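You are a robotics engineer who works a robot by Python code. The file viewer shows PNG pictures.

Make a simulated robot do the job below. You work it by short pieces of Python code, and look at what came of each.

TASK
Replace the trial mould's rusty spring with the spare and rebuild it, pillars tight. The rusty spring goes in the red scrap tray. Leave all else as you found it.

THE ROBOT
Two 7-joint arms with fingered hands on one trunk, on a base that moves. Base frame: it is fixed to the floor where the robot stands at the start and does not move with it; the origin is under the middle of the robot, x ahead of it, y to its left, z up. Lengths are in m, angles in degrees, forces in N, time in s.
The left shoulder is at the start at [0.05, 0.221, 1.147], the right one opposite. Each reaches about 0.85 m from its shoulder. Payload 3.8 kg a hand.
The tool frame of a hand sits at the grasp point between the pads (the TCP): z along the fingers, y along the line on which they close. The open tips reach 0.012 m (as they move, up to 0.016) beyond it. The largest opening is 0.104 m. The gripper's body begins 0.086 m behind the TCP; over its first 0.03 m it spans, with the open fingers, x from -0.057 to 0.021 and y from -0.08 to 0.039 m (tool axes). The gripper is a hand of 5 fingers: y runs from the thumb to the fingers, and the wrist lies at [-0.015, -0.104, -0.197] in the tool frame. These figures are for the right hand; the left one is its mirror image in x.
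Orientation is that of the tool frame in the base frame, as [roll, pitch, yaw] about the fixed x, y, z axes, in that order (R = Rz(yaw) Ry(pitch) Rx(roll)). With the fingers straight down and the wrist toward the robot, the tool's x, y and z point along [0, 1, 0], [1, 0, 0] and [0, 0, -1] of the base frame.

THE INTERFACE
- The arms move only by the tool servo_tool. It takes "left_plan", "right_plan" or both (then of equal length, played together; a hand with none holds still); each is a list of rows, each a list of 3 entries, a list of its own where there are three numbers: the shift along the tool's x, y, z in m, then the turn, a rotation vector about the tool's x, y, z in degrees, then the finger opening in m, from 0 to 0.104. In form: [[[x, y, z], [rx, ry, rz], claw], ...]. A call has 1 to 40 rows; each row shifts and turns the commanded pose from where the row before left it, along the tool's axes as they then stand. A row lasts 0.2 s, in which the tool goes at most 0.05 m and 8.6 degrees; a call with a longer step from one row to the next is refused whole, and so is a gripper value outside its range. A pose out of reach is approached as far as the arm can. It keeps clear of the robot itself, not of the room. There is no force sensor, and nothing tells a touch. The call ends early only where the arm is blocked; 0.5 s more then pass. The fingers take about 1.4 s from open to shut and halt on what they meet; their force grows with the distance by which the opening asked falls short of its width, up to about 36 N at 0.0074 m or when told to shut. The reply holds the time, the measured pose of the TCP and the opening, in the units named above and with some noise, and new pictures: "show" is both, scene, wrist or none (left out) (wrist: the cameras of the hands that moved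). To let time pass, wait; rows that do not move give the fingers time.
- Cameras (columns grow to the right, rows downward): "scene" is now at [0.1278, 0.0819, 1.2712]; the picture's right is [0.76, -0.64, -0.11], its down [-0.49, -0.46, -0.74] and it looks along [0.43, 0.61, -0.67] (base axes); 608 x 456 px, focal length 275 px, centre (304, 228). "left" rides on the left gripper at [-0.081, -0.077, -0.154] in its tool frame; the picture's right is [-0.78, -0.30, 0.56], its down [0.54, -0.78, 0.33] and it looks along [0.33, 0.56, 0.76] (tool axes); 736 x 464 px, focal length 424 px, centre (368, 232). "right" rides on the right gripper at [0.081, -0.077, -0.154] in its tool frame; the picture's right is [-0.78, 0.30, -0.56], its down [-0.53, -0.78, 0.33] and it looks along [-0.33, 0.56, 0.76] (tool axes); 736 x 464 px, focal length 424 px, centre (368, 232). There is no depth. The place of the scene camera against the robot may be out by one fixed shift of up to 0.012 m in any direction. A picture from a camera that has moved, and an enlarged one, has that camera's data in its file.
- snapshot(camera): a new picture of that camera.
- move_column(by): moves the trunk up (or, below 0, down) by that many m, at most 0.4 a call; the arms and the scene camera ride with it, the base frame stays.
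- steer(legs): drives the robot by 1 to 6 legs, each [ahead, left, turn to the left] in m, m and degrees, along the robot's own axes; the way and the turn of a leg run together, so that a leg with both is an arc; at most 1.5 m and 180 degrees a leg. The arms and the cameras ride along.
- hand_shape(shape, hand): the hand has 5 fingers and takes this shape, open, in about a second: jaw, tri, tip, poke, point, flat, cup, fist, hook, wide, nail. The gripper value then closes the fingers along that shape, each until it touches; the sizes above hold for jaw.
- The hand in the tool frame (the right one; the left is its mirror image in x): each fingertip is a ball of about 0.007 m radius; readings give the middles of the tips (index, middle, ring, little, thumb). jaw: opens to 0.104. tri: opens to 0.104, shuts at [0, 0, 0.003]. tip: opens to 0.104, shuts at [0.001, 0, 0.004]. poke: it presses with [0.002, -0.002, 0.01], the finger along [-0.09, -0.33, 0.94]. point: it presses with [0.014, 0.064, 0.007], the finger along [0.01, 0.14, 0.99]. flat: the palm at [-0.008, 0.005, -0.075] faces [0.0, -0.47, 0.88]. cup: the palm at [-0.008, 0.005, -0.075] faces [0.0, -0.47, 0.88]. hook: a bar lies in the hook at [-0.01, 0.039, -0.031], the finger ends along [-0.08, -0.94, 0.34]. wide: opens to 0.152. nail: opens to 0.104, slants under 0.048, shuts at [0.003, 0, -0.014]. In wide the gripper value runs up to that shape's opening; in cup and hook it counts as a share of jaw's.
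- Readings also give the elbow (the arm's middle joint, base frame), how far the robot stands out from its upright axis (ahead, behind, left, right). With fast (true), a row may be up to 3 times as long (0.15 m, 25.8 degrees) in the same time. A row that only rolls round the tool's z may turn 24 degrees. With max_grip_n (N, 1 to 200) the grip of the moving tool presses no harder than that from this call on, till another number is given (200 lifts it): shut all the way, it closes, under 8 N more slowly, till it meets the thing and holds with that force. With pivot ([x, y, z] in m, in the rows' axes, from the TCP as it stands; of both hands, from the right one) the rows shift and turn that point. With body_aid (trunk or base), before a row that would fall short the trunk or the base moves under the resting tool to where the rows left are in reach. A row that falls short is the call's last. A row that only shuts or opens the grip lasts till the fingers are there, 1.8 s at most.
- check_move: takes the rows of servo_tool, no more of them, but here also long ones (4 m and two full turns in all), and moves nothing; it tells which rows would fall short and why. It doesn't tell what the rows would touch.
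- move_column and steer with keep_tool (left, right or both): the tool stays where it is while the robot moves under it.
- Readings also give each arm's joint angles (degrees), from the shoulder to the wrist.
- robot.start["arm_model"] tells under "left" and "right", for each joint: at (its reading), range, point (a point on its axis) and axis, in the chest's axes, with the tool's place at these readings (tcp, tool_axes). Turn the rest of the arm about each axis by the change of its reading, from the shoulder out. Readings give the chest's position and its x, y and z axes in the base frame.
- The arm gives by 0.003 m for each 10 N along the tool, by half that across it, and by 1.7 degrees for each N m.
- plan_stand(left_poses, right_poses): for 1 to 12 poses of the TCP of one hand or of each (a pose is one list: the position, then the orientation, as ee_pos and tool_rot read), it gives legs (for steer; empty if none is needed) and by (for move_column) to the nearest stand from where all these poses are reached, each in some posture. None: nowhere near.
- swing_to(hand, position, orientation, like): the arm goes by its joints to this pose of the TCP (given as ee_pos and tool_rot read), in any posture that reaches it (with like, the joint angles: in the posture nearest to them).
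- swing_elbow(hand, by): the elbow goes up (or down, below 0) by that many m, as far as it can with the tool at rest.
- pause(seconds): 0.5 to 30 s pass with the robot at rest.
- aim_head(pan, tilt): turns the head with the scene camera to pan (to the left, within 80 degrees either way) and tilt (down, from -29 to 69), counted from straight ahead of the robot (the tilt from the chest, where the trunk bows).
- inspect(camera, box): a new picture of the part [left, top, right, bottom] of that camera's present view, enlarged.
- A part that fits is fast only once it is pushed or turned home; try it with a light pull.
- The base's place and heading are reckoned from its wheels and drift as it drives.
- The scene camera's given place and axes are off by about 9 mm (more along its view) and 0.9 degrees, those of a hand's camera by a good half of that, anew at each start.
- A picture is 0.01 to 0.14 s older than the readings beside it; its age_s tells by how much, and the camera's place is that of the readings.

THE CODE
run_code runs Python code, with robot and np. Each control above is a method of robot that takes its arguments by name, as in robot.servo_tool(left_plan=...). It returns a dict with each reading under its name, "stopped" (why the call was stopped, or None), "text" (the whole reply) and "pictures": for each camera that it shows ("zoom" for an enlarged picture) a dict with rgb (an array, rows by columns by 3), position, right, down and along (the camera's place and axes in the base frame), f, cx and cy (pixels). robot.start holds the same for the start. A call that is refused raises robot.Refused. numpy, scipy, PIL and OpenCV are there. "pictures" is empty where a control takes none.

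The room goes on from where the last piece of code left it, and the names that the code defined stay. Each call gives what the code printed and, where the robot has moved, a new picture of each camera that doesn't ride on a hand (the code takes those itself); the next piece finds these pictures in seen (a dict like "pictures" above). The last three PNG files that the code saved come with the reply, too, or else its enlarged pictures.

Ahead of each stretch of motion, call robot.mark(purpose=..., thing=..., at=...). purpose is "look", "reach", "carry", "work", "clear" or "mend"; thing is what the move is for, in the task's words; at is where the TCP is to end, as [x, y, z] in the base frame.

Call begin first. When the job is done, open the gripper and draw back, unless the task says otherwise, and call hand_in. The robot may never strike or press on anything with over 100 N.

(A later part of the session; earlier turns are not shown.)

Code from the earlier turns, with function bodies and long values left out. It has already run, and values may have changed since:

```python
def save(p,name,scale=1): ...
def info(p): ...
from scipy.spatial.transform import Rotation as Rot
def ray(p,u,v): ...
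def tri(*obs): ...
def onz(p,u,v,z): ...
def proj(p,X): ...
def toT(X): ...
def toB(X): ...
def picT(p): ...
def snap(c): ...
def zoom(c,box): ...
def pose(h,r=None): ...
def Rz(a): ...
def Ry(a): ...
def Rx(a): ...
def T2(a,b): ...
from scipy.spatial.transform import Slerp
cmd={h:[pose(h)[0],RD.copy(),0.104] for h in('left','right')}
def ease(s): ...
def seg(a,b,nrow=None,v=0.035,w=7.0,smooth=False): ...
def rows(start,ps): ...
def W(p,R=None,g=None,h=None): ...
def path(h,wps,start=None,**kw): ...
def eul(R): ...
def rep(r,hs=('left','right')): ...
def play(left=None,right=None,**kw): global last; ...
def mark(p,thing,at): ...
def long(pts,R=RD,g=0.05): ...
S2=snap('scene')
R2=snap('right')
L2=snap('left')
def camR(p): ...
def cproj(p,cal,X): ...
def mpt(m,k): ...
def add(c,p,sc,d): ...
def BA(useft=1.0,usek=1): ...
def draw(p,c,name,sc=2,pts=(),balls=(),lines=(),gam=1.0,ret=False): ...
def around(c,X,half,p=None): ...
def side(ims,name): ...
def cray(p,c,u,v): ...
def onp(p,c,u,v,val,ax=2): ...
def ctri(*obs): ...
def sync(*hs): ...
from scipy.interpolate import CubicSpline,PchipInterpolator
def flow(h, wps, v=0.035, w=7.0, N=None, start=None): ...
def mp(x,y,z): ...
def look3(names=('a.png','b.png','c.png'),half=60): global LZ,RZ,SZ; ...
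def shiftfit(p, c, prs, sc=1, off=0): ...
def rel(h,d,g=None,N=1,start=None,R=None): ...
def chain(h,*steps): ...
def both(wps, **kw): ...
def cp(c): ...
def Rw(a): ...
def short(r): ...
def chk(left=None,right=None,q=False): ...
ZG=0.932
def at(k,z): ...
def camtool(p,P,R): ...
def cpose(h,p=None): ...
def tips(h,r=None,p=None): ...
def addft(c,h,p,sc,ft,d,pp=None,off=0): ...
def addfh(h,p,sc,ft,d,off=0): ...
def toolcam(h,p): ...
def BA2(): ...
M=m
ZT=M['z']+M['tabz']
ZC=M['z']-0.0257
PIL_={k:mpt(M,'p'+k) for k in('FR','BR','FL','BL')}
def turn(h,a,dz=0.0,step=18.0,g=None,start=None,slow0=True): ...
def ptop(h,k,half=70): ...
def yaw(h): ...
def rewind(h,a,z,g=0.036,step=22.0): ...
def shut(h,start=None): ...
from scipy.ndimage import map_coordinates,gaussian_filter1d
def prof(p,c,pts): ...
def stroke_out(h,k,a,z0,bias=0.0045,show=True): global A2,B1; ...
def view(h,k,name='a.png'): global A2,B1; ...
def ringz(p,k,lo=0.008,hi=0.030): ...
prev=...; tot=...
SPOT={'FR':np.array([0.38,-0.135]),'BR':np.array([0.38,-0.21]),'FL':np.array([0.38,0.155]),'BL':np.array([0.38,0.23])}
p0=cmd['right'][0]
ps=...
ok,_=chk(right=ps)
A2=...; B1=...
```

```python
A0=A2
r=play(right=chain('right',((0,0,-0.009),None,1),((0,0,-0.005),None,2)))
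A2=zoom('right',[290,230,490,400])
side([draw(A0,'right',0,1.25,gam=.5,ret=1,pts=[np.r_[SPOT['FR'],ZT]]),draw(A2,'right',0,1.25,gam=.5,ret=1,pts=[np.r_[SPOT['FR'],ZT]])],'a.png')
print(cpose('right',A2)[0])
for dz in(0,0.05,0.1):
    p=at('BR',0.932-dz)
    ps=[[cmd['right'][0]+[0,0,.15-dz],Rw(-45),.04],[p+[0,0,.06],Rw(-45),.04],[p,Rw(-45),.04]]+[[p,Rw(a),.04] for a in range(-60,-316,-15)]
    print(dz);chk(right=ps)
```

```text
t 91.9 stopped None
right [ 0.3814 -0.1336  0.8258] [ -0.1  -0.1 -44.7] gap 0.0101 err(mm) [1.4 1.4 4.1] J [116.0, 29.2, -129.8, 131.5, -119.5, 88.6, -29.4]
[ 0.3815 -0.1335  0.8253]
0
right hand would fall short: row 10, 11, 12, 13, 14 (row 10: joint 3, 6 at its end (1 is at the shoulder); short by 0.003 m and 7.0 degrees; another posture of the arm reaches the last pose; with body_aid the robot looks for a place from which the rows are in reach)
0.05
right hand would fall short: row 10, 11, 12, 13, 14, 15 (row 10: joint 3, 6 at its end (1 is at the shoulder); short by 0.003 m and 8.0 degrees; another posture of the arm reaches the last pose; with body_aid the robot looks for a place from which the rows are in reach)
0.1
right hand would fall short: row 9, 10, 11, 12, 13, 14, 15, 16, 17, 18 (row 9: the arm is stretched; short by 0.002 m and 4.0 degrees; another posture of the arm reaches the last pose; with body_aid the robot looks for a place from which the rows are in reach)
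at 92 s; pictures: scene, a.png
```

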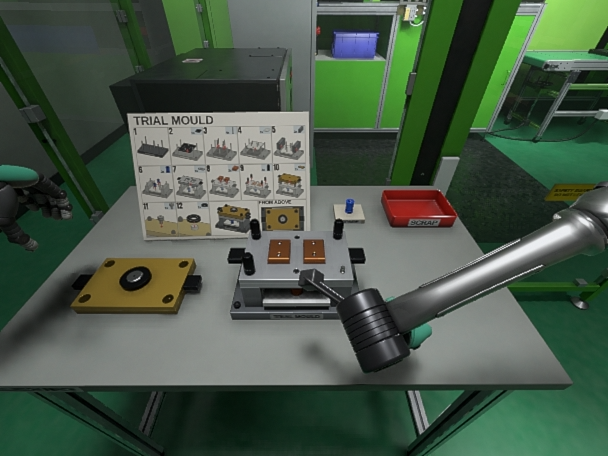

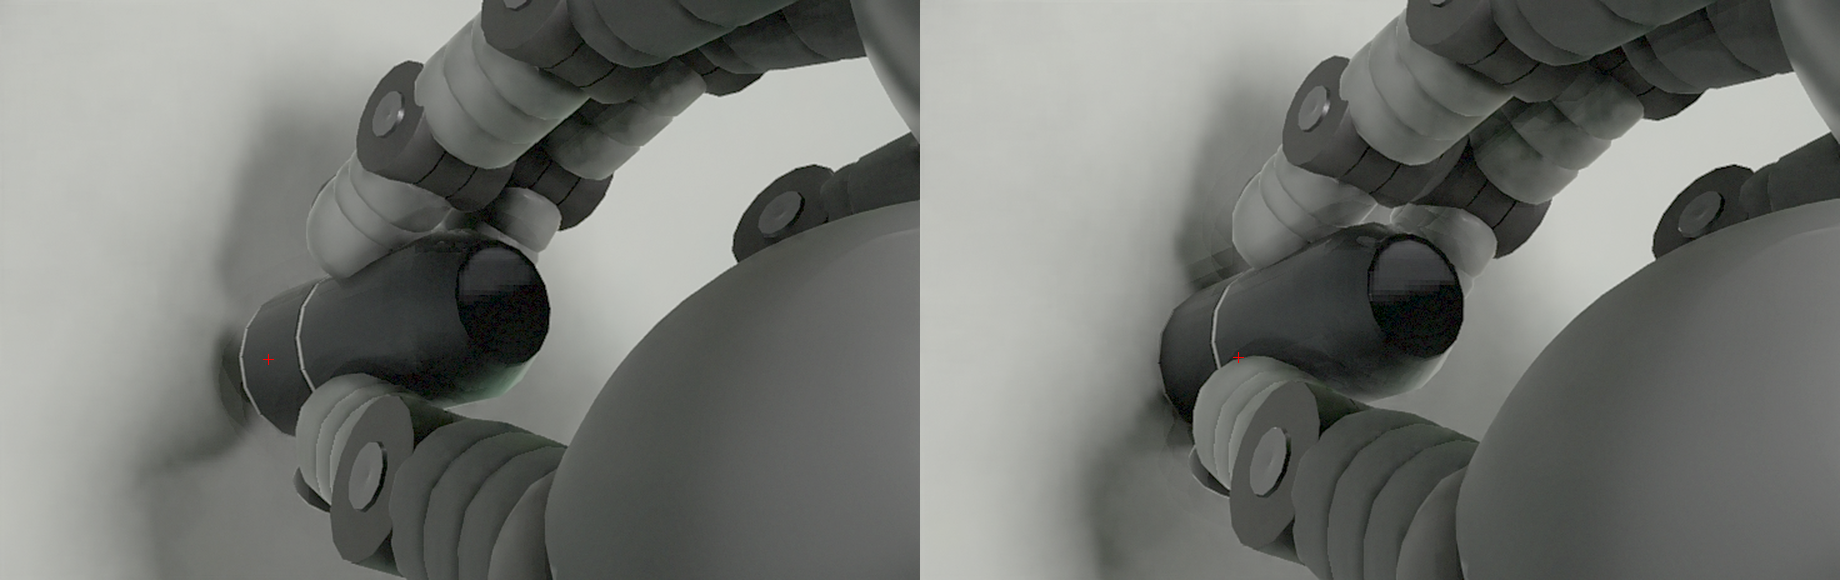

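```python
SPZ={'FR':cmd['right'][0].copy()}
mark('clear','front right pillar',cmd['right'][0]+[0,0,0.06])
ps=chain('right',((0.0007,0.0007,0.002),0.02,1),((0,0,0),0.03,1),((0,0,0),0.04,1))
for dx,dz in((0,-0.05),(0,-0.1),(0.03,0),(0.05,0)):
    p=at('BR',0.932-dz)-[dx,0,0]
    q=[[cmd['right'][0]+[0.04,0,.15-dz],Rw(-45),.04],[p+[0,0,.06],Rw(-45),.04],[p,Rw(-45),.04]]+[[p,Rw(a),.04] for a in range(-60,-316,-15)]
    print(dx,dz);chk(right=q)
r=play(right=ps)
A3=zoom('right',[290,230,490,400])
side([draw(A2,'right',0,1.25,gam=.5,ret=1),draw(A3,'right',0,1.25,gam=.5,ret=1,pts=[np.r_[SPOT['FR'],ZT+0.0416]])],'a.png')
```

```text
0 -0.05
right hand would fall short: row 10, 11, 12, 13, 14, 15 (row 10: joint 3, 6 at its end (1 is at the shoulder); short by 0.003 m and 16.0 degrees; another posture of the arm reaches the last pose; with body_aid the robot looks for a place from which the rows are in reach)
0 -0.1
right hand would fall short: row 9, 10, 11, 12, 13, 14, 15, 16, 17 (row 9: joint 3, 6 at its end (1 is at the shoulder); short by 0.002 m and 12.0 degrees; another posture of the arm reaches the last pose; with body_aid the robot looks for a place from which the rows are in reach)
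0.03 0
right hand would fall short: row 21 (row 21: joint 3, 7 at its end (1 is at the shoulder); short by 0.001 m and 4.0 degrees; another posture of the arm reaches the last pose; with body_aid the robot looks for a place from which the rows are in reach)
0.05 0
right hand would fall short: row 21 (row 21: joint 3, 7 at its end (1 is at the shoulder); short by 0.001 m and 6.0 degrees; another posture of the arm reaches the last pose; with body_aid the robot looks for a place from which the rows are in reach)
t 93.7 stopped None
right [ 0.3821 -0.1338  0.8265] [ -0.2  -0.1 -44.7] gap 0.0387 err(mm) [1.4 0.5 2.8] J [116.1, 29.2, -129.6, 131.6, -119.3, 88.7, -29.4]
at 94 s; pictures: scene, a.png
```

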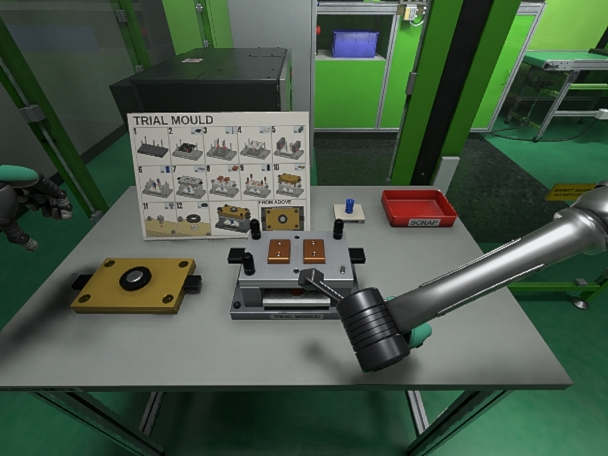

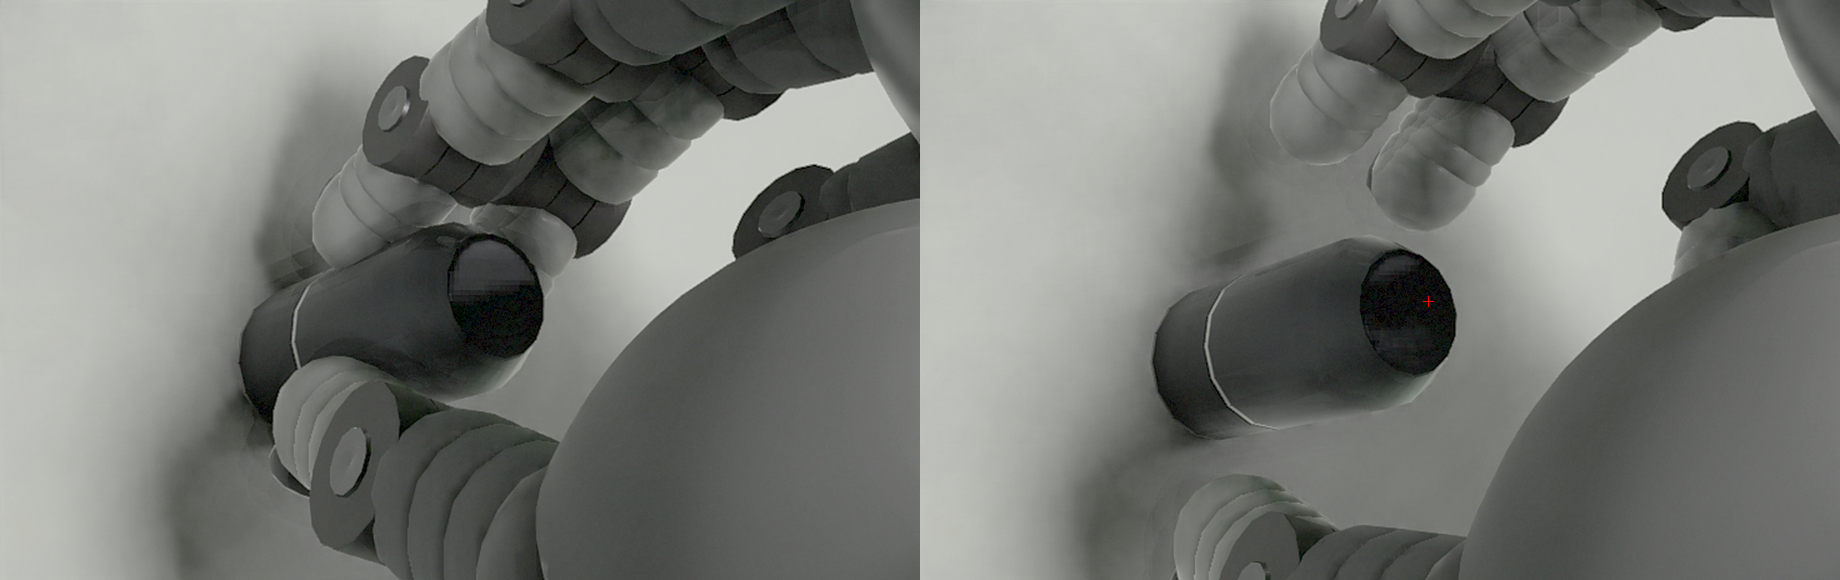

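```python
def flow(h,wps,v=0.035,w=7.0,N=None,start=None,wmax=8.5):
    cur=start or cmd[h];K=[cur]
    for p,R,g in wps:
        K.append([np.array(p,float),K[-1][1] if R is None else R,K[-1][2] if g is None else g])
    d=[max(np.linalg.norm(b[0]-a[0])/v,np.degrees(Rot.from_matrix(a[1].T@b[1]).magnitude())/w,0.3) for a,b in zip(K,K[1:])]
    s=np.r_[0,np.cumsum(d)]
    P=PchipInterpolator(s,np.array([k[0] for k in K]));SL_=Slerp(s,Rot.from_matrix(np.array([k[1] for k in K])))
    n0=N or int(np.ceil(s[-1]))+2
    while True:
        wts=np.ones(n0)
        if n0>=4: wts[0]=.45;wts[-1]=.3;wts[-2]=.7
        u=np.minimum(np.cumsum(wts)/wts.sum()*s[-1],s[-1])
        ps=[[P(x),SL_(x).as_matrix(),float(np.interp(x,s,[k[2] for k in K]))] for x in u]
        rw=rows(cur,ps)
        if N or (max(np.linalg.norm(r_[0]) for r_ in rw)<0.0495 and max(np.linalg.norm(r_[1]) for r_ in rw)<max(wmax,w+1.5)):return ps
        n0+=1
p0=cmd['right'][0]
ps=flow('right',[(p0+[0,0,0.05],Rw(-45),None),(p0+[0.02,0.01,0.12],Rw(-60),None),((0.45,-0.11,0.99),Rw(-90),None)],v=0.04,w=12)
ok,_=chk(right=ps)
if ok:
    r=play(right=ps)
    SA=zoom('scene',[215,215,435,380])
    before={h:pose(h) for h in cmd};rb=r['robot x, y, heading']
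    mark('reach','back right pillar',(0.49,-0.11,0.99))
    r=robot.steer(legs=[[0.04,0,0]]);last=r;print(r['text'])
```

```text
every row is in reach
Traceback (most recent call last):
  File "code38", line 22, in <module>
    r=play(right=ps)
  File "code8", line 43, in play
    r=robot.servo_tool(**a,**kw);last=r
Refused: row 5 steps farther than a row can; nothing moved
at 94 s; pictures: scene
```

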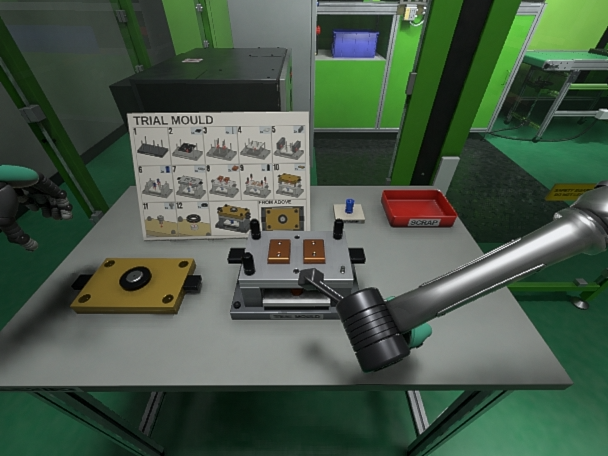

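```python
ps=flow('right',[(p0+[0,0,0.05],Rw(-50),None),(p0+[0.02,0.01,0.12],Rw(-68),None),((0.45,-0.11,0.99),Rw(-90),None)],v=0.04,w=7)
r=play(right=ps)
SA=zoom('scene',[215,215,435,380])
before={h:pose(h) for h in cmd};rb=r['robot x, y, heading']
mark('reach','back right pillar',(0.49,-0.11,0.99))
r=robot.steer(legs=[[0.04,0,0]]);last=r;print(r['text'])
SB=zoom('scene',[200,220,410,378]);draw(SB,'scene','a.png',2.5,gam=.7,pts=[mpt(M,k) for k in('pFL','pBL','pBR','bFL','bFR','sFL','sFR')])
```

```text
t 96.0 stopped None
right [ 0.448  -0.1091  0.9916] [  0.1   0.1 -89.8] gap 0.0393 err(mm) [-2.   0.9  1.6] J [132.6, 17.8, -120.3, 101.5, -72.4, 103.0, -20.3]
time_s: 97.4
left_ee_pos: [0.3077, 0.8459, 0.9832]
left_tool_rot: [-179.8, 0.0, 114.6]
left_finger_gap: 0.0586
left_shape: jaw
left_fingertips: [[-0.0053, 0.0368, 0.0046], [0.0114, 0.0368, 0.0036], [0.0276, 0.038, 0.0009], [0.0421, 0.0387, -0.0117], [0.0004, -0.0376, 0.0025]]
left_joint angles: [34.7, 93.5, -22.5, 111.1, 80.6, -58.1, 23.4]
left_elbow: [-0.1205, 0.7566, 1.1622]
right_ee_pos: [0.4823, 0.3479, 0.9906]
right_tool_rot: [-179.9, 0.0, 24.8]
right_finger_gap: 0.0393
right_shape: tri
right_fingertips: [[0.0075, 0.0271, 0.0042], [-0.0083, 0.0267, 0.0039], [-0.0254, -0.0073, -0.055], [-0.0361, -0.0084, -0.0614], [0.0006, -0.0278, 0.0034]]
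right_joint angles: [132.6, 17.8, -120.2, 101.6, -72.4, 102.9, -20.2]
right_elbow: [0.4144, 0.1251, 1.2935]
trunk travel left (down, up): [-0.224, 0.232]
robot x, y, heading: [0.027, 0.2651, 24.7]
stands out: [0.566, 0.384, 0.576, 0.355]
chest position: [0.0416, 0.2675, 1.1524]
chest axes: [[0.8998, 0.4119, -0.1437], [-0.4162, 0.9093, -0.0002], [0.1306, 0.0599, 0.9896]]
head pan, tilt: [-0.1, 32.1]
at 97 s; pictures: scene, a.png
```

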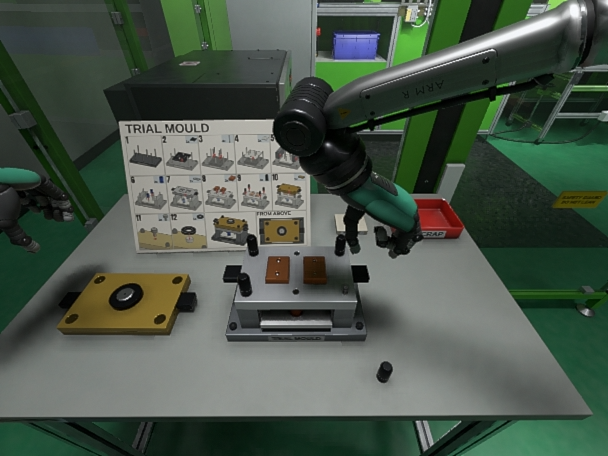

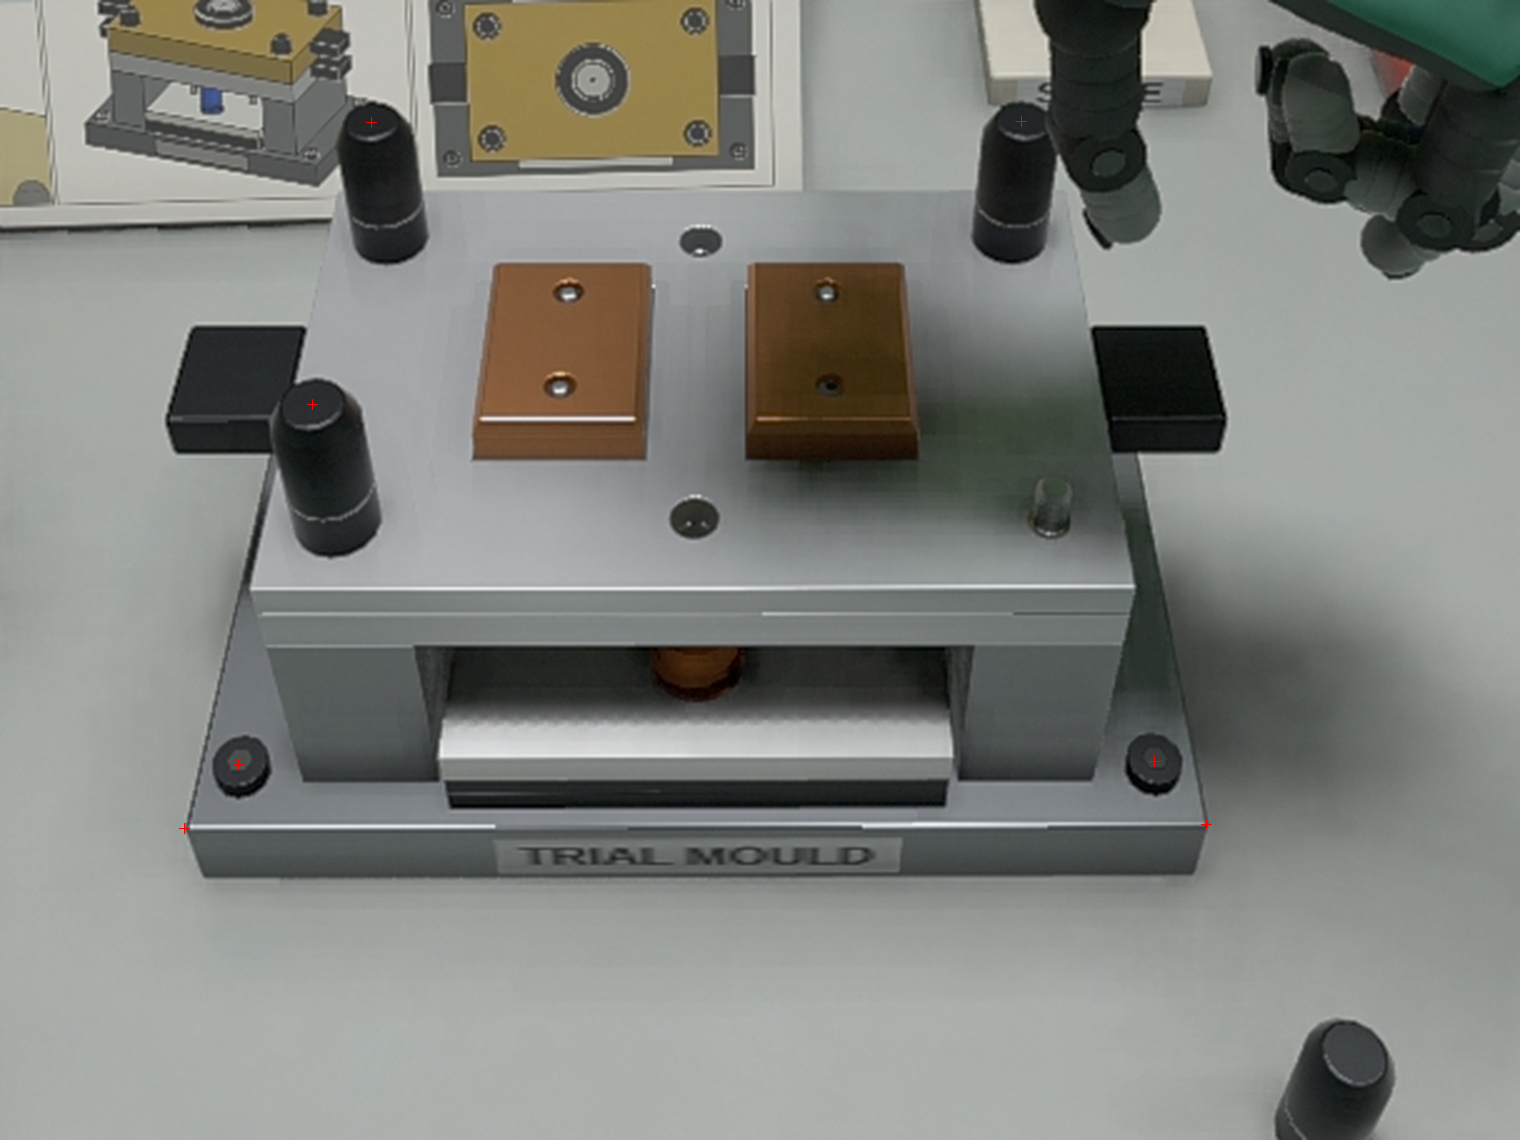

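```python
print('sheet top left',ctri((S2,'scene',128,116),(L2,'left',65/1.5,209/1.5)))
print('sheet bottom right',ctri((S2,'scene',310,235),(L2,'left',880/1.5,140/1.5),(R2,'right',327/1.5,207/1.5)))
for h in cmd:
    print(pose(h)[0]-before[h][0]); cmd[h][0]=cmd[h][0]+[0.042,0.0004,0]
SPOTM={'FR':onp(SB,'scene',1355/2.5,1053/2.5,ZT+0.0416)};print(SPOTM)
def axis(k,z): return np.r_[PIL_[k][:2],z]
ps=flow('right',[(axis('BR',0.975),Rw(-125),0.04)],v=0.035,w=7)
ps+=turn('right',-155,ZG-0.975,step=20,start=ps[-1])
ok,_=chk(right=ps+turn('right',320,0.002,start=ps[-1],step=22))
if ok:
    mark('reach','back right pillar',axis('BR',ZG))
    r=play(right=ps)
    A2=zoom('right',[290,230,490,400]);B1=around('scene',at('BR',0.93),38);print(cpose('right',A2)[0])
    side([draw(A2,'right',0,1.25,gam=.5,ret=1,pts=[PIL_['BR']]),draw(B1,'scene',0,1.27,gam=.6,pts=[PIL_['BR']],ret=1)],'a.png')
```

```text
sheet top left (array([0.8101, 0.4033, 1.0655]), [0.0003, 0.0003])
sheet bottom right (array([ 0.6711, -0.0211,  0.8166]), [0.0019, 0.0025, 0.0019])
[ 0.0432  0.0009 -0.0015]
[ 0.0423 -0.0004 -0.001 ]
{'FR': array([ 0.3806, -0.1333,  0.8433])}
every row is in reach
Traceback (most recent call last):
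  File "code40", line 13, in <module>
    r=play(right=ps)
  File "code8", line 43, in play
    r=robot.servo_tool(**a,**kw);last=r
Refused: row 10 steps farther than a row can; nothing moved
at 97 s; pictures: scene
```

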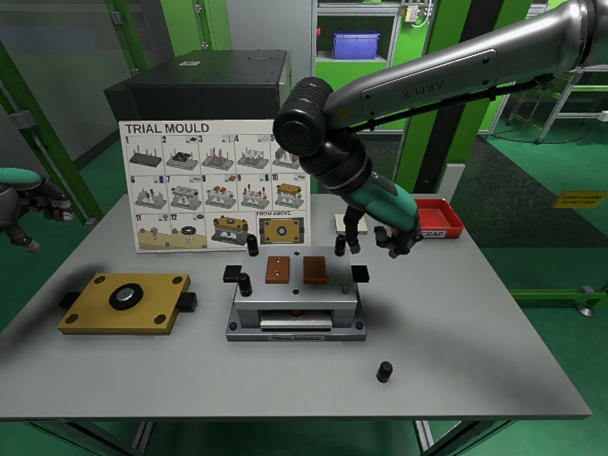

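```python
ps=flow('right',[(axis('BR',0.975),Rw(-125),0.04),(axis('BR',ZG),Rw(-160),0.038)],v=0.035,w=8)
ps+=turn('right',-120,0,step=22,start=ps[-1],slow0=False)
mark('reach','back right pillar',axis('BR',ZG))
r=play(right=ps)
A2=zoom('right',[290,230,490,400]);B1=around('scene',at('BR',0.93),38);print(cpose('right',A2)[0])
side([draw(A2,'right',0,1.25,gam=.5,ret=1,pts=[PIL_['BR']]),draw(B1,'scene',0,1.27,gam=.6,pts=[PIL_['BR']],ret=1)],'a.png')
```

```text
t 102.1 stopped None
right [ 0.5575 -0.0722  0.934 ] [-0.1 -0.4 80.4] gap 0.0385 err(mm) [-3.2 -0.9  2. ] J [125.0, 37.4, -129.0, 94.5, -37.0, 40.5, 125.8]
[ 0.558  -0.0714  0.9338]
at 102 s; pictures: scene, a.png
```

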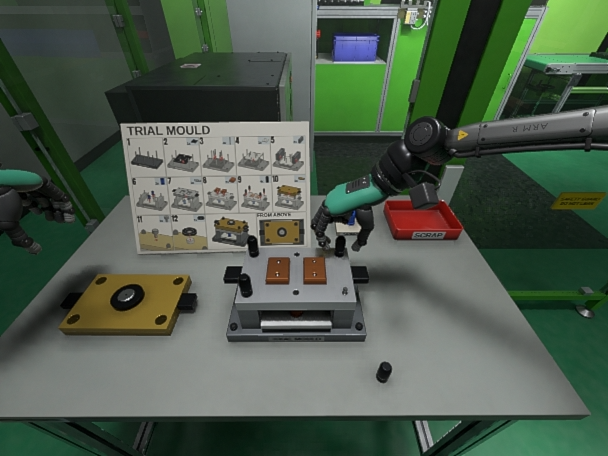

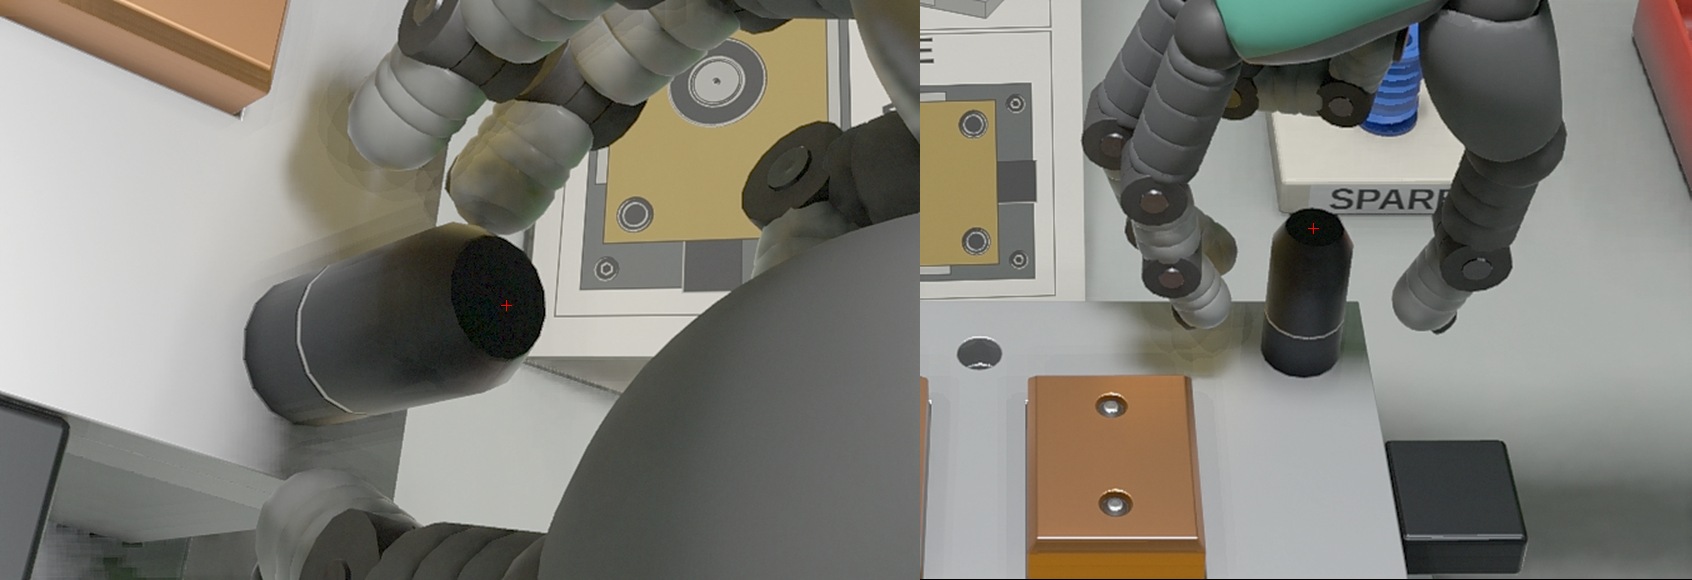

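```python
cmd['right'][0]=cmd['right'][0]+[-0.002,0,0.0005]
mark('work','back right pillar',axis('BR',ZG))
s=cmd['right'];ps=seg(s,[axis('BR',ZG),s[1],0.028],nrow=1);ps+=shut('right',ps[-1])
r=play(right=ps,max_grip_n=28);print(r['right_fingertips'])
r=play(right=turn('right',320,0.0012,step=22));print(r['right_fingertips'])
B1=around('scene',at('BR',0.93),38)
def ringz(p,k,lo=0.008,hi=0.030):
    zs=np.arange(ZC+lo,ZC+hi,0.0001);P=PIL_[k];o=p['position'];d=(o-P)[:2];d/=np.linalg.norm(d);tt=np.array([-d[1],d[0]])
    a=np.mean([prof(p,'scene',[np.r_[P[:2]+0.0093*(d*np.cos(s)+tt*np.sin(s)),z] for z in zs]) for s in np.linspace(-.25,.25,7)],0)
    a=gaussian_filter1d(a,1.5)-gaussian_filter1d(a,10);i=np.argmax(a[5:-5])+5
    return float(round((zs[i]-ZC)*1000,2)),float(round(a[i],1))
print('tight',ringz(SB,'BR'),ringz(SB,'BL'),ringz(SB,'FL'))
view('right','BR')
```

```text
t 104.0 stopped None
right [ 0.5605 -0.073   0.9323] [ 0.  -0.4 80.3] gap 0.0099 err(mm) [-0.1 -1.7  0.3] J [124.7, 37.3, -128.9, 94.1, -37.0, 40.5, 125.5]
[[0.0092, 0.0121, 0.0046], [-0.01, 0.0114, 0.0037], [-0.025, -0.0071, -0.0595], [-0.0355, -0.0073, -0.0669], [0.0012, -0.0126, 0.0015]]
t 107.7 stopped None
right [ 0.559  -0.0706  0.9352] [-0.1 -0.4 40.5] gap 0.009 err(mm) [-1.7  0.8  2. ] J [125.3, 43.0, -124.3, 110.6, -95.7, 35.5, -148.7]
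[[0.0082, 0.0107, 0.0037], [-0.0087, 0.012, 0.0044], [-0.0252, -0.0042, -0.0662], [-0.0373, -0.0039, -0.0712], [-0.0038, -0.014, 0.002]]
tight (14.1, 14.6) (14.1, 13.6) (13.6, 15.9)
ring (15.1, 34.0) [[0.0082, 0.0107, 0.0037], [-0.0087, 0.012, 0.0044], [-0.0252, -0.0042, -0.0662], [-0.0373, -0.0039, -0.0712], [-0.0038, -0.014, 0.002]]
at 108 s; pictures: scene, a.png
```

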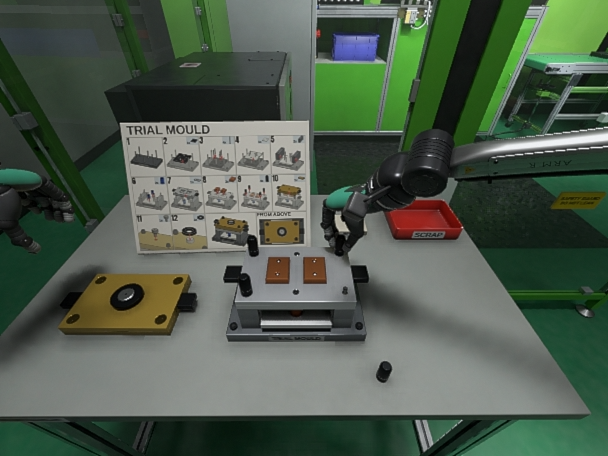

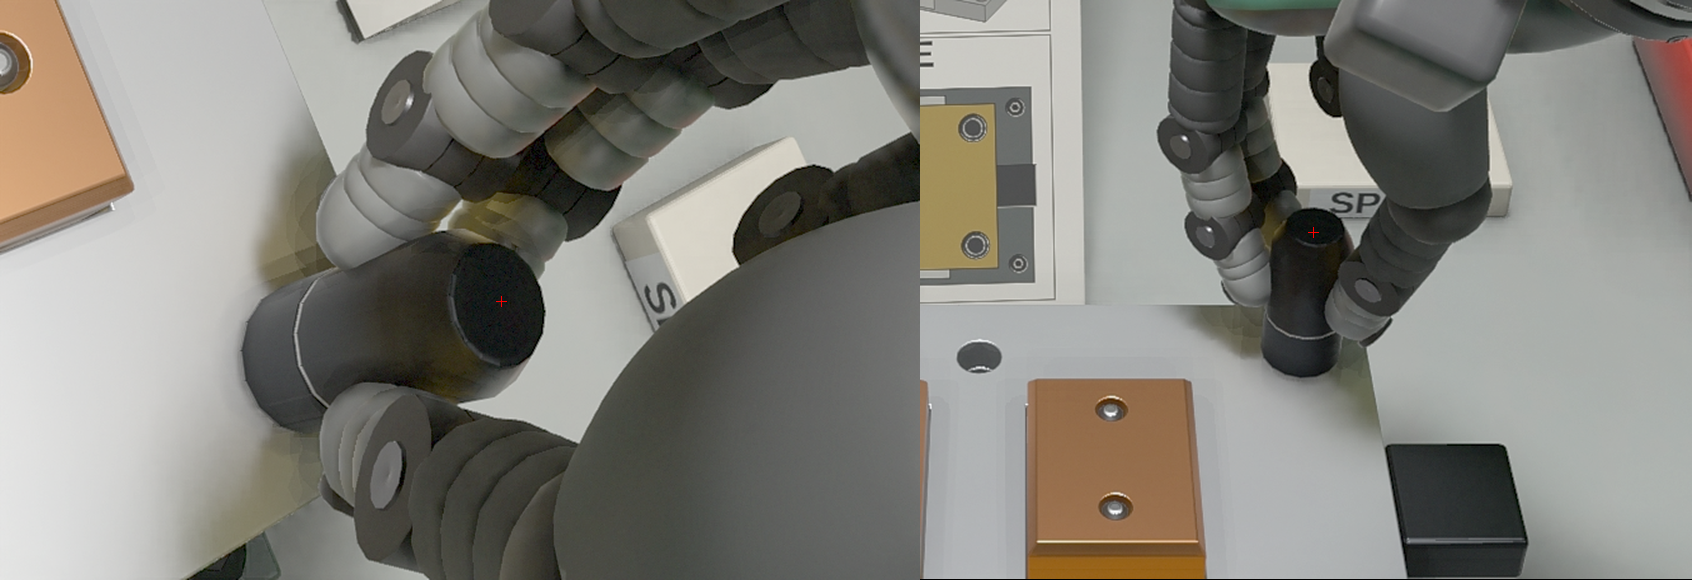

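```python
def stroke_out(h,k,a,z0,bias,grip=18):
    global B1
    ps=rewind(h,-a,z0,g=0.033)
    ps+=shut(h,ps[-1]);ps+=turn(h,a,bias,step=22,start=ps[-1])
    r=play(**{h:ps},max_grip_n=grip)
    B1=around('scene',at(k,0.93),38);return r
for i in range(1,5):
    r=stroke_out('right','BR',320,ZG+0.0011*i,0.0012 if i<4 else 0.005)
    print(i,ringz(B1,'BR',lo=0.0135))
    if r['stopped']:break
view('right','BR')
```

```text
t 117.2 stopped None
right [ 0.5602 -0.0715  0.9362] [-0.2 -0.6 40.6] gap 0.0095 err(mm) [-0.5 -0.2  1.9] J [124.8, 43.0, -124.1, 110.4, -96.1, 35.5, -148.7]
1 (16.2, 29.8)
t 126.6 stopped None
right [ 0.5592 -0.0713  0.9364] [-0.4 -0.1 40.5] gap 0.0127 err(mm) [-1.4  0.   1. ] J [126.1, 43.4, -123.8, 111.0, -94.8, 36.5, -149.3]
2 (17.3, 29.1)
t 136.3 stopped None
right [ 0.5575 -0.0706  0.9381] [-0.4 -0.1 40.6] gap 0.0094 err(mm) [-3.1  0.8  1.6] J [126.2, 43.1, -124.3, 111.0, -95.0, 36.1, -149.0]
3 (18.4, 27.4)
t 145.8 stopped None
right [ 0.5617 -0.0726  0.9423] [-0.5 -0.3 40.2] gap 0.0106 err(mm) [ 1.1 -1.2  0.9] J [125.3, 43.5, -123.0, 110.6, -95.0, 37.2, -149.4]
4 (23.2, 20.6)
ring (8.6, 21.1) [[0.0086, 0.0112, 0.0034], [-0.0092, 0.012, 0.0043], [-0.0251, -0.0048, -0.0645], [-0.0368, -0.0057, -0.0703], [-0.0002, -0.0133, 0.002]]
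at 146 s; pictures: scene, a.png
```

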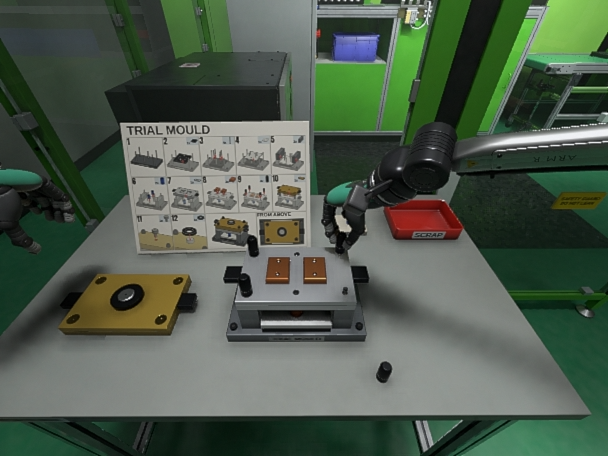

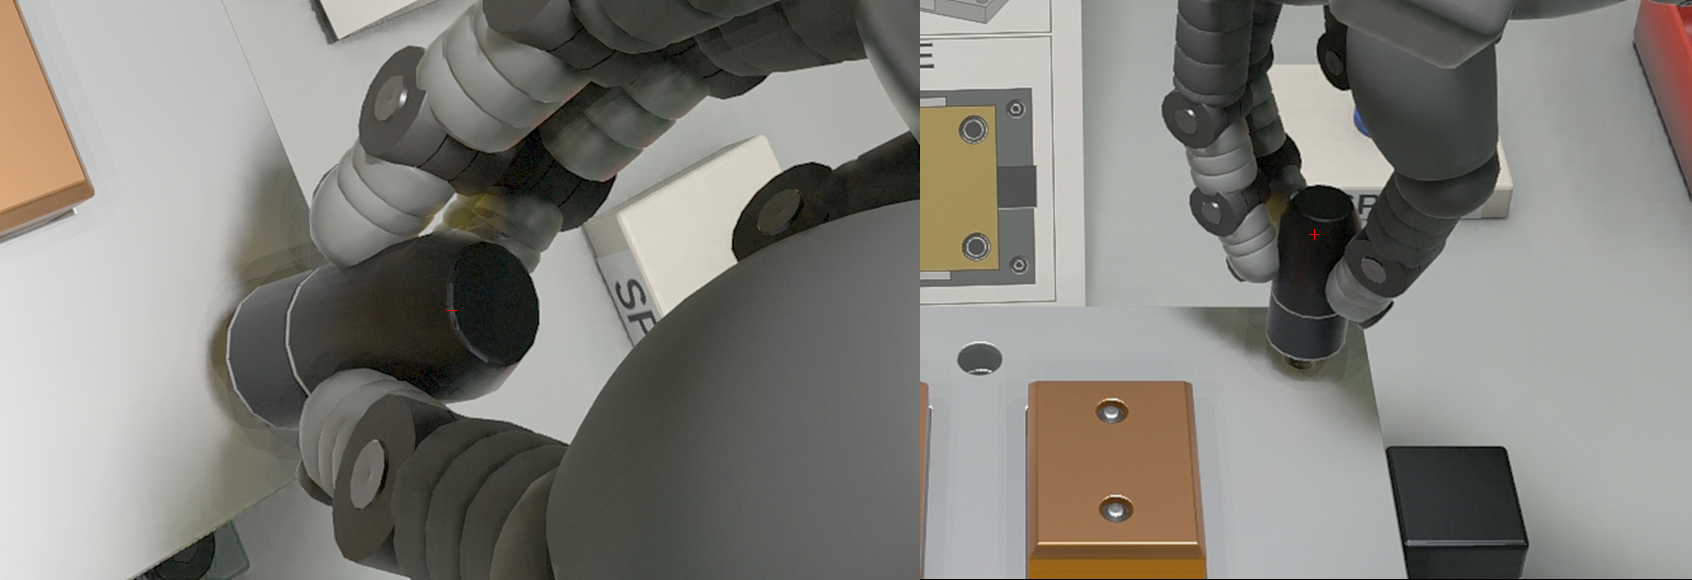

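```python
SPOT['BR']=np.array([0.39,-0.215])
p0=cmd['right'][0]
mark('carry','back right pillar',np.r_[SPOT['BR'],0.8245])
ps=flow('right',[(p0+[0,0,0.022],Rw(38),None),((0.50,-0.15,0.972),Rw(-10),None),((0.40,-0.21,0.90),Rw(-60),None),((*SPOT['BR'],0.836),Rw(-70),None)],v=0.032,w=8)
ps+=rel('right',(0,0,-0.0115),None,3,start=ps[-1])
ok,_=chk(right=ps)
if ok:
    A0=A2
    r=play(right=ps)
    A2=zoom('right',[290,230,490,400]);print(cpose('right',A2)[0])
    side([draw(A0,'right',0,1.25,gam=.5,ret=1),draw(A2,'right',0,1.25,gam=.5,ret=1,pts=[np.r_[SPOT['BR'],ZT+0.0416]])],'a.png')
```

```text
every row is in reach
t 150.1 stopped None
right [ 0.3889 -0.2144  0.8283] [  0.3  -0.1 -69.8] gap 0.0106 err(mm) [-1.1  0.6  3.8] J [116.7, 42.0, -133.6, 135.6, -114.2, 94.3, -15.5]
[ 0.3895 -0.2142  0.8266]
at 150 s; pictures: scene, a.png
```

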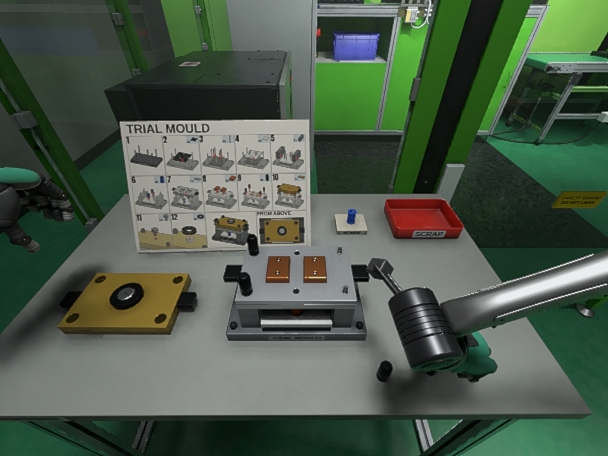

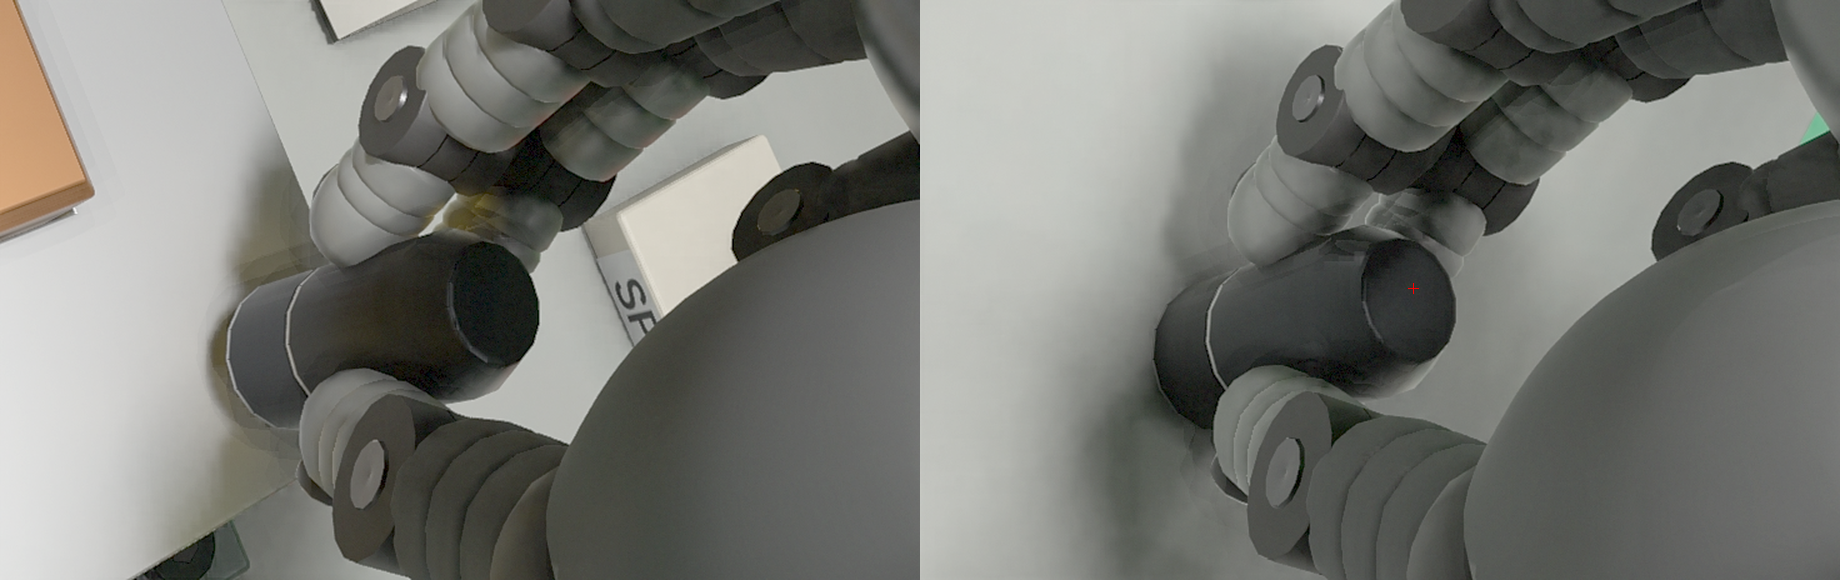

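```python
SPZ['BR']=cmd['right'][0].copy()
mark('clear','back right pillar',(0.51,-0.26,0.98))
ps=chain('right',((0,0,0.0015),0.02,1),((0,0,0),0.03,1),((0,0,0),0.04,1))
p0=ps[-1][0]
ps+=flow('right',[(p0+[0,0,0.05],Rw(-66),None),((0.44,-0.24,0.94),Rw(-35),None),((0.51,-0.26,0.98),Rw(0),0.05)],v=0.04,w=8,start=ps[-1])
ok,_=chk(right=ps)
if ok:
    r=play(right=ps)
    mark('reach','front left pillar',axis('FL',ZG))
    r=robot.hand_shape(shape='tri',hand='left');last=r;cmd['left'][2]=0.104;rep(r);print(r['left_fingertips'])
    for k in('FL','BL'):
        p=axis(k,0.932)
        for sg in(1,-1):
            q=[[p+[0,0,.06],Rw(0),.04],[p,Rw(0),.04]]+[[p,Rw(sg*a),.04] for a in range(15,271,15)]
            print(k,sg);chk(left=q)
```

```text
right hand would fall short: row 7 (row 7: joint 4 at its end (1 is at the shoulder); short by 0.008 m and 3.0 degrees; another posture of the arm reaches the last pose; with body_aid the robot looks for a place from which the rows are in reach)
at 150 s; pictures: scene
```

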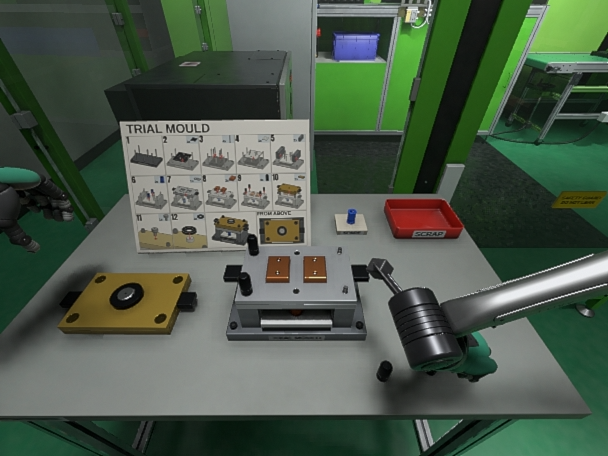

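```python
ps=chain('right',((0,0,0.0015),0.02,1),((0,0,0),0.03,1),((0,0,0),0.04,1))
p0=ps[-1][0]
ps+=flow('right',[(p0+[0,0,0.042],Rw(-70),None),((0.47,-0.24,0.93),Rw(-45),None),((0.52,-0.26,0.98),Rw(0),0.05)],v=0.04,w=8,start=ps[-1])
ok,_=chk(right=ps)
if ok:
    r=play(right=ps)
    mark('reach','front left pillar',axis('FL',ZG))
    r=robot.hand_shape(shape='tri',hand='left');last=r;cmd['left'][2]=0.104;rep(r);print(r['left_fingertips'])
    for k in('FL','BL'):
        p=axis(k,0.932)
        for sg in(1,-1):
            q=[[p+[0,0,.06],Rw(0),.04],[p,Rw(0),.04]]+[[p,Rw(sg*a),.04] for a in range(15,271,15)]
            print(k,sg);chk(left=q)
```

```text
every row is in reach
t 154.6 stopped None
right [ 0.5201 -0.2601  0.9801] [-0.  -0.2  0.4] gap 0.0487 err(mm) [ 0.1 -0.1  0.1] J [132.3, 77.6, -120.5, 127.8, -112.4, 64.5, -124.7]
t 155.5 stopped None
left [0.5359 0.4156 0.9842] [0.1 0.  0.1] gap 0.0965 err(mm) [-1.4  0.2 -2.3] J [35.0, 93.3, -23.0, 111.1, 80.3, -58.1, 23.5]
right [ 0.5201 -0.2601  0.9802] [ 0.1 -0.2  0.2] gap 0.0487 err(mm) [ 0.1 -0.1  0.2] J [132.3, 77.6, -120.5, 127.8, -112.5, 64.5, -124.6]
[[-0.0088, 0.0575, 0.0025], [0.0095, 0.0596, 0.0035], [0.0252, -0.0071, -0.0537], [0.0362, -0.0082, -0.0581], [0.0, -0.059, 0.0023]]
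FL 1
left hand would fall short: row 11, 12, 13, 14, 15, 16, 17, 18, 19, 20 (row 11: joint 3, 7 at its end (1 is at the shoulder); short by 0.001 m and 11.0 degrees; another posture of the arm reaches the last pose; with body_aid the robot looks for a place from which the rows are in reach)
FL -1
left hand would fall short: row 19, 20 (row 19: joint 6, 7 at its end (1 is at the shoulder); short by 0.002 m and 8.0 degrees; another posture of the arm reaches the last pose; with body_aid the robot looks for a place from which the rows are in reach)
BL 1
left hand would fall short: row 12, 13, 14, 15, 16, 17, 18, 19, 20 (row 12: joint 3, 7 at its end (1 is at the shoulder); short by 0.001 m and 13.0 degrees; another posture of the arm reaches the last pose; with body_aid the robot looks for a place from which the rows are in reach)
BL -1
left hand would fall short: row 17, 18, 19, 20 (row 17: joint 6, 7 at its end (1 is at the shoulder); short by 0.001 m and 6.0 degrees; another posture of the arm reaches the last pose; with body_aid the robot looks for a place from which the rows are in reach)
at 156 s; pictures: scene
```

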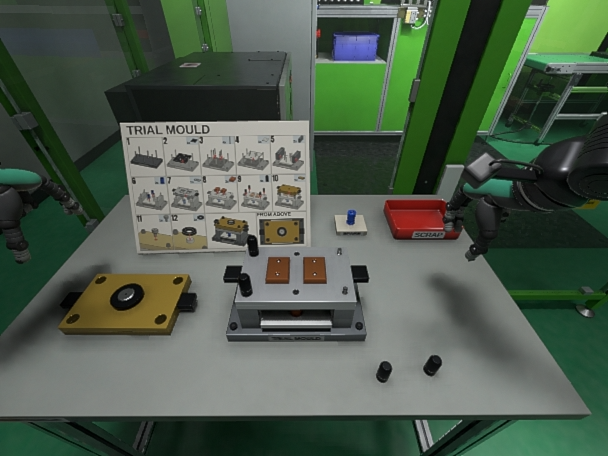

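```python
cmd['left'][0]=cmd['left'][0]+[-0.001,0,-0.0005]
ps=flow('left',[((0.49,0.22,0.99),Rw(-55),0.06),(axis('FL',0.978),Rw(-105),0.042),(axis('FL',ZG),Rw(-135),0.04)],v=0.035,w=8)
ps+=turn('left',-65,0,step=22,start=ps[-1],slow0=False)
ok,_=chk(left=ps+turn('left',315,0.002,start=ps[-1],step=22)[:40-len(ps)])
if ok:
    r=play(left=ps);print(toT(r['left_elbow']))
    A2=zoom('left',[246,230,446,400]);B1=around('scene',at('FL',0.93),38);print(cpose('left',A2)[0])
    side([draw(A2,'left',0,1.25,gam=.5,ret=1,pts=[PIL_['FL']]),draw(B1,'scene',0,1.27,gam=.6,pts=[PIL_['FL']],ret=1)],'a.png')
```

```text
every row is in reach
t 163.6 stopped None
left [0.4692 0.09   0.9303] [  0.2   0.  159.9] gap 0.0397 err(mm) [-1.5 -0.3 -1.7] J [100.7, 22.9, -96.4, 83.1, 117.8, -112.9, -136.3]
[0.3731 0.3053 1.1566]
[0.4694 0.0889 0.9311]
at 164 s; pictures: scene, a.png
```

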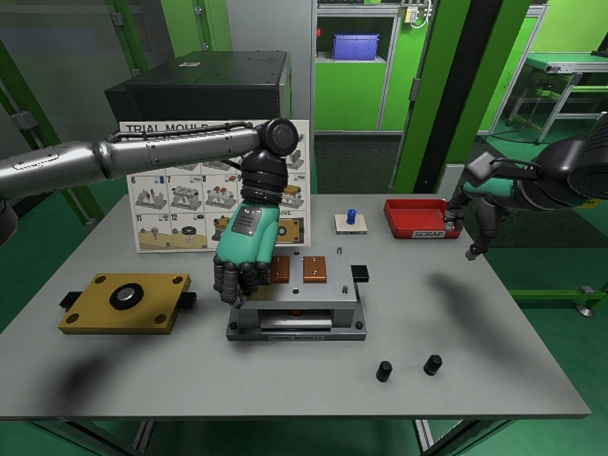

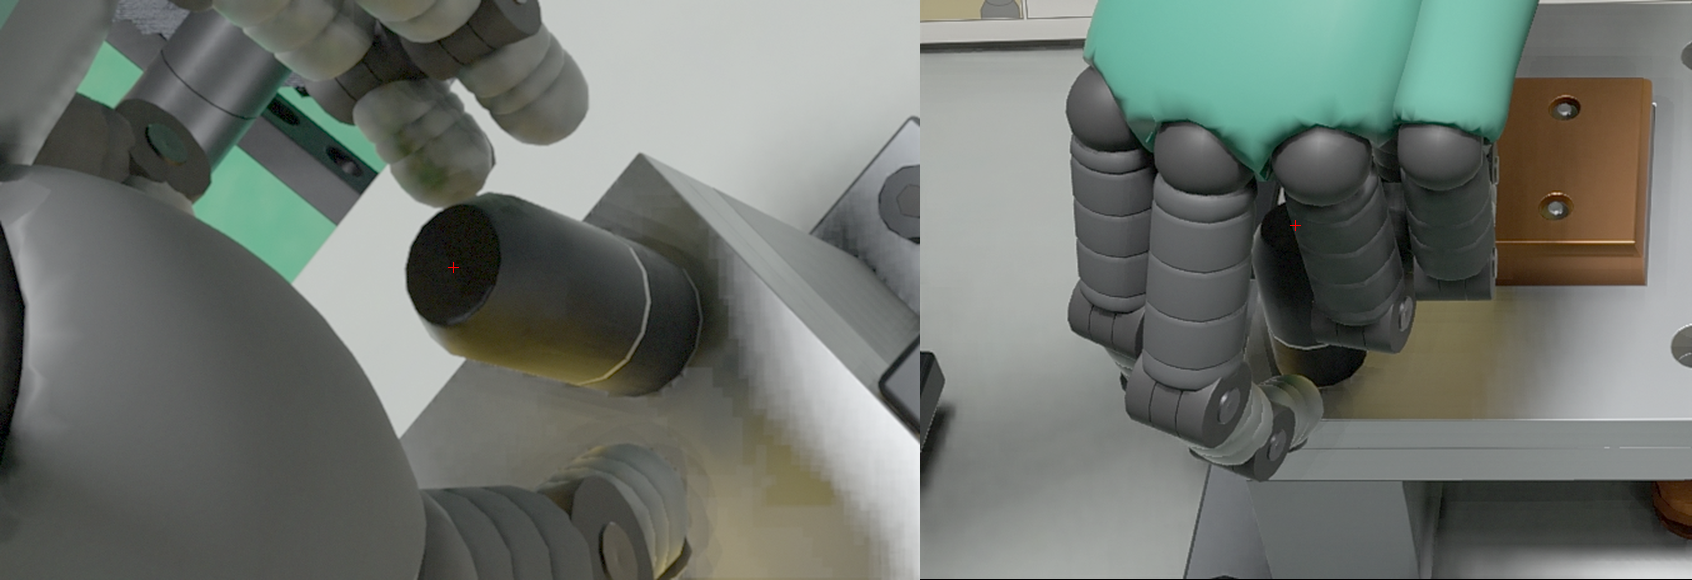

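```python
cmd['left'][0]=cmd['left'][0]+[-0.001,-0.0007,-0.001]
mark('work','front left pillar',axis('FL',ZG))
s=cmd['left'];ps=seg(s,[axis('FL',ZG),s[1],0.028],nrow=1);ps+=shut('left',ps[-1]);ps+=turn('left',315,0.0012,step=22,start=ps[-1])
ok,_=chk(left=ps)
if ok:
    r=play(left=ps,max_grip_n=28);print(toT(r['left_elbow']))
    view('left','FL')
```

```text
every row is in reach
t 168.5 stopped None
left [0.4688 0.0886 0.9329] [  0.1   0.2 115.1] gap 0.0067 err(mm) [-1.9 -1.8 -0.3] J [137.9, 0.5, -138.9, 93.6, 134.5, -88.5, 173.3]
[0.3313 0.2039 1.3129]
ring (17.8, 3.1) [[-0.0086, 0.0142, 0.0051], [0.0098, 0.0077, 0.0033], [0.0251, -0.004, -0.0663], [0.0369, -0.0063, -0.0694], [-0.0032, -0.0131, 0.0026]]
at 169 s; pictures: scene, a.png
```

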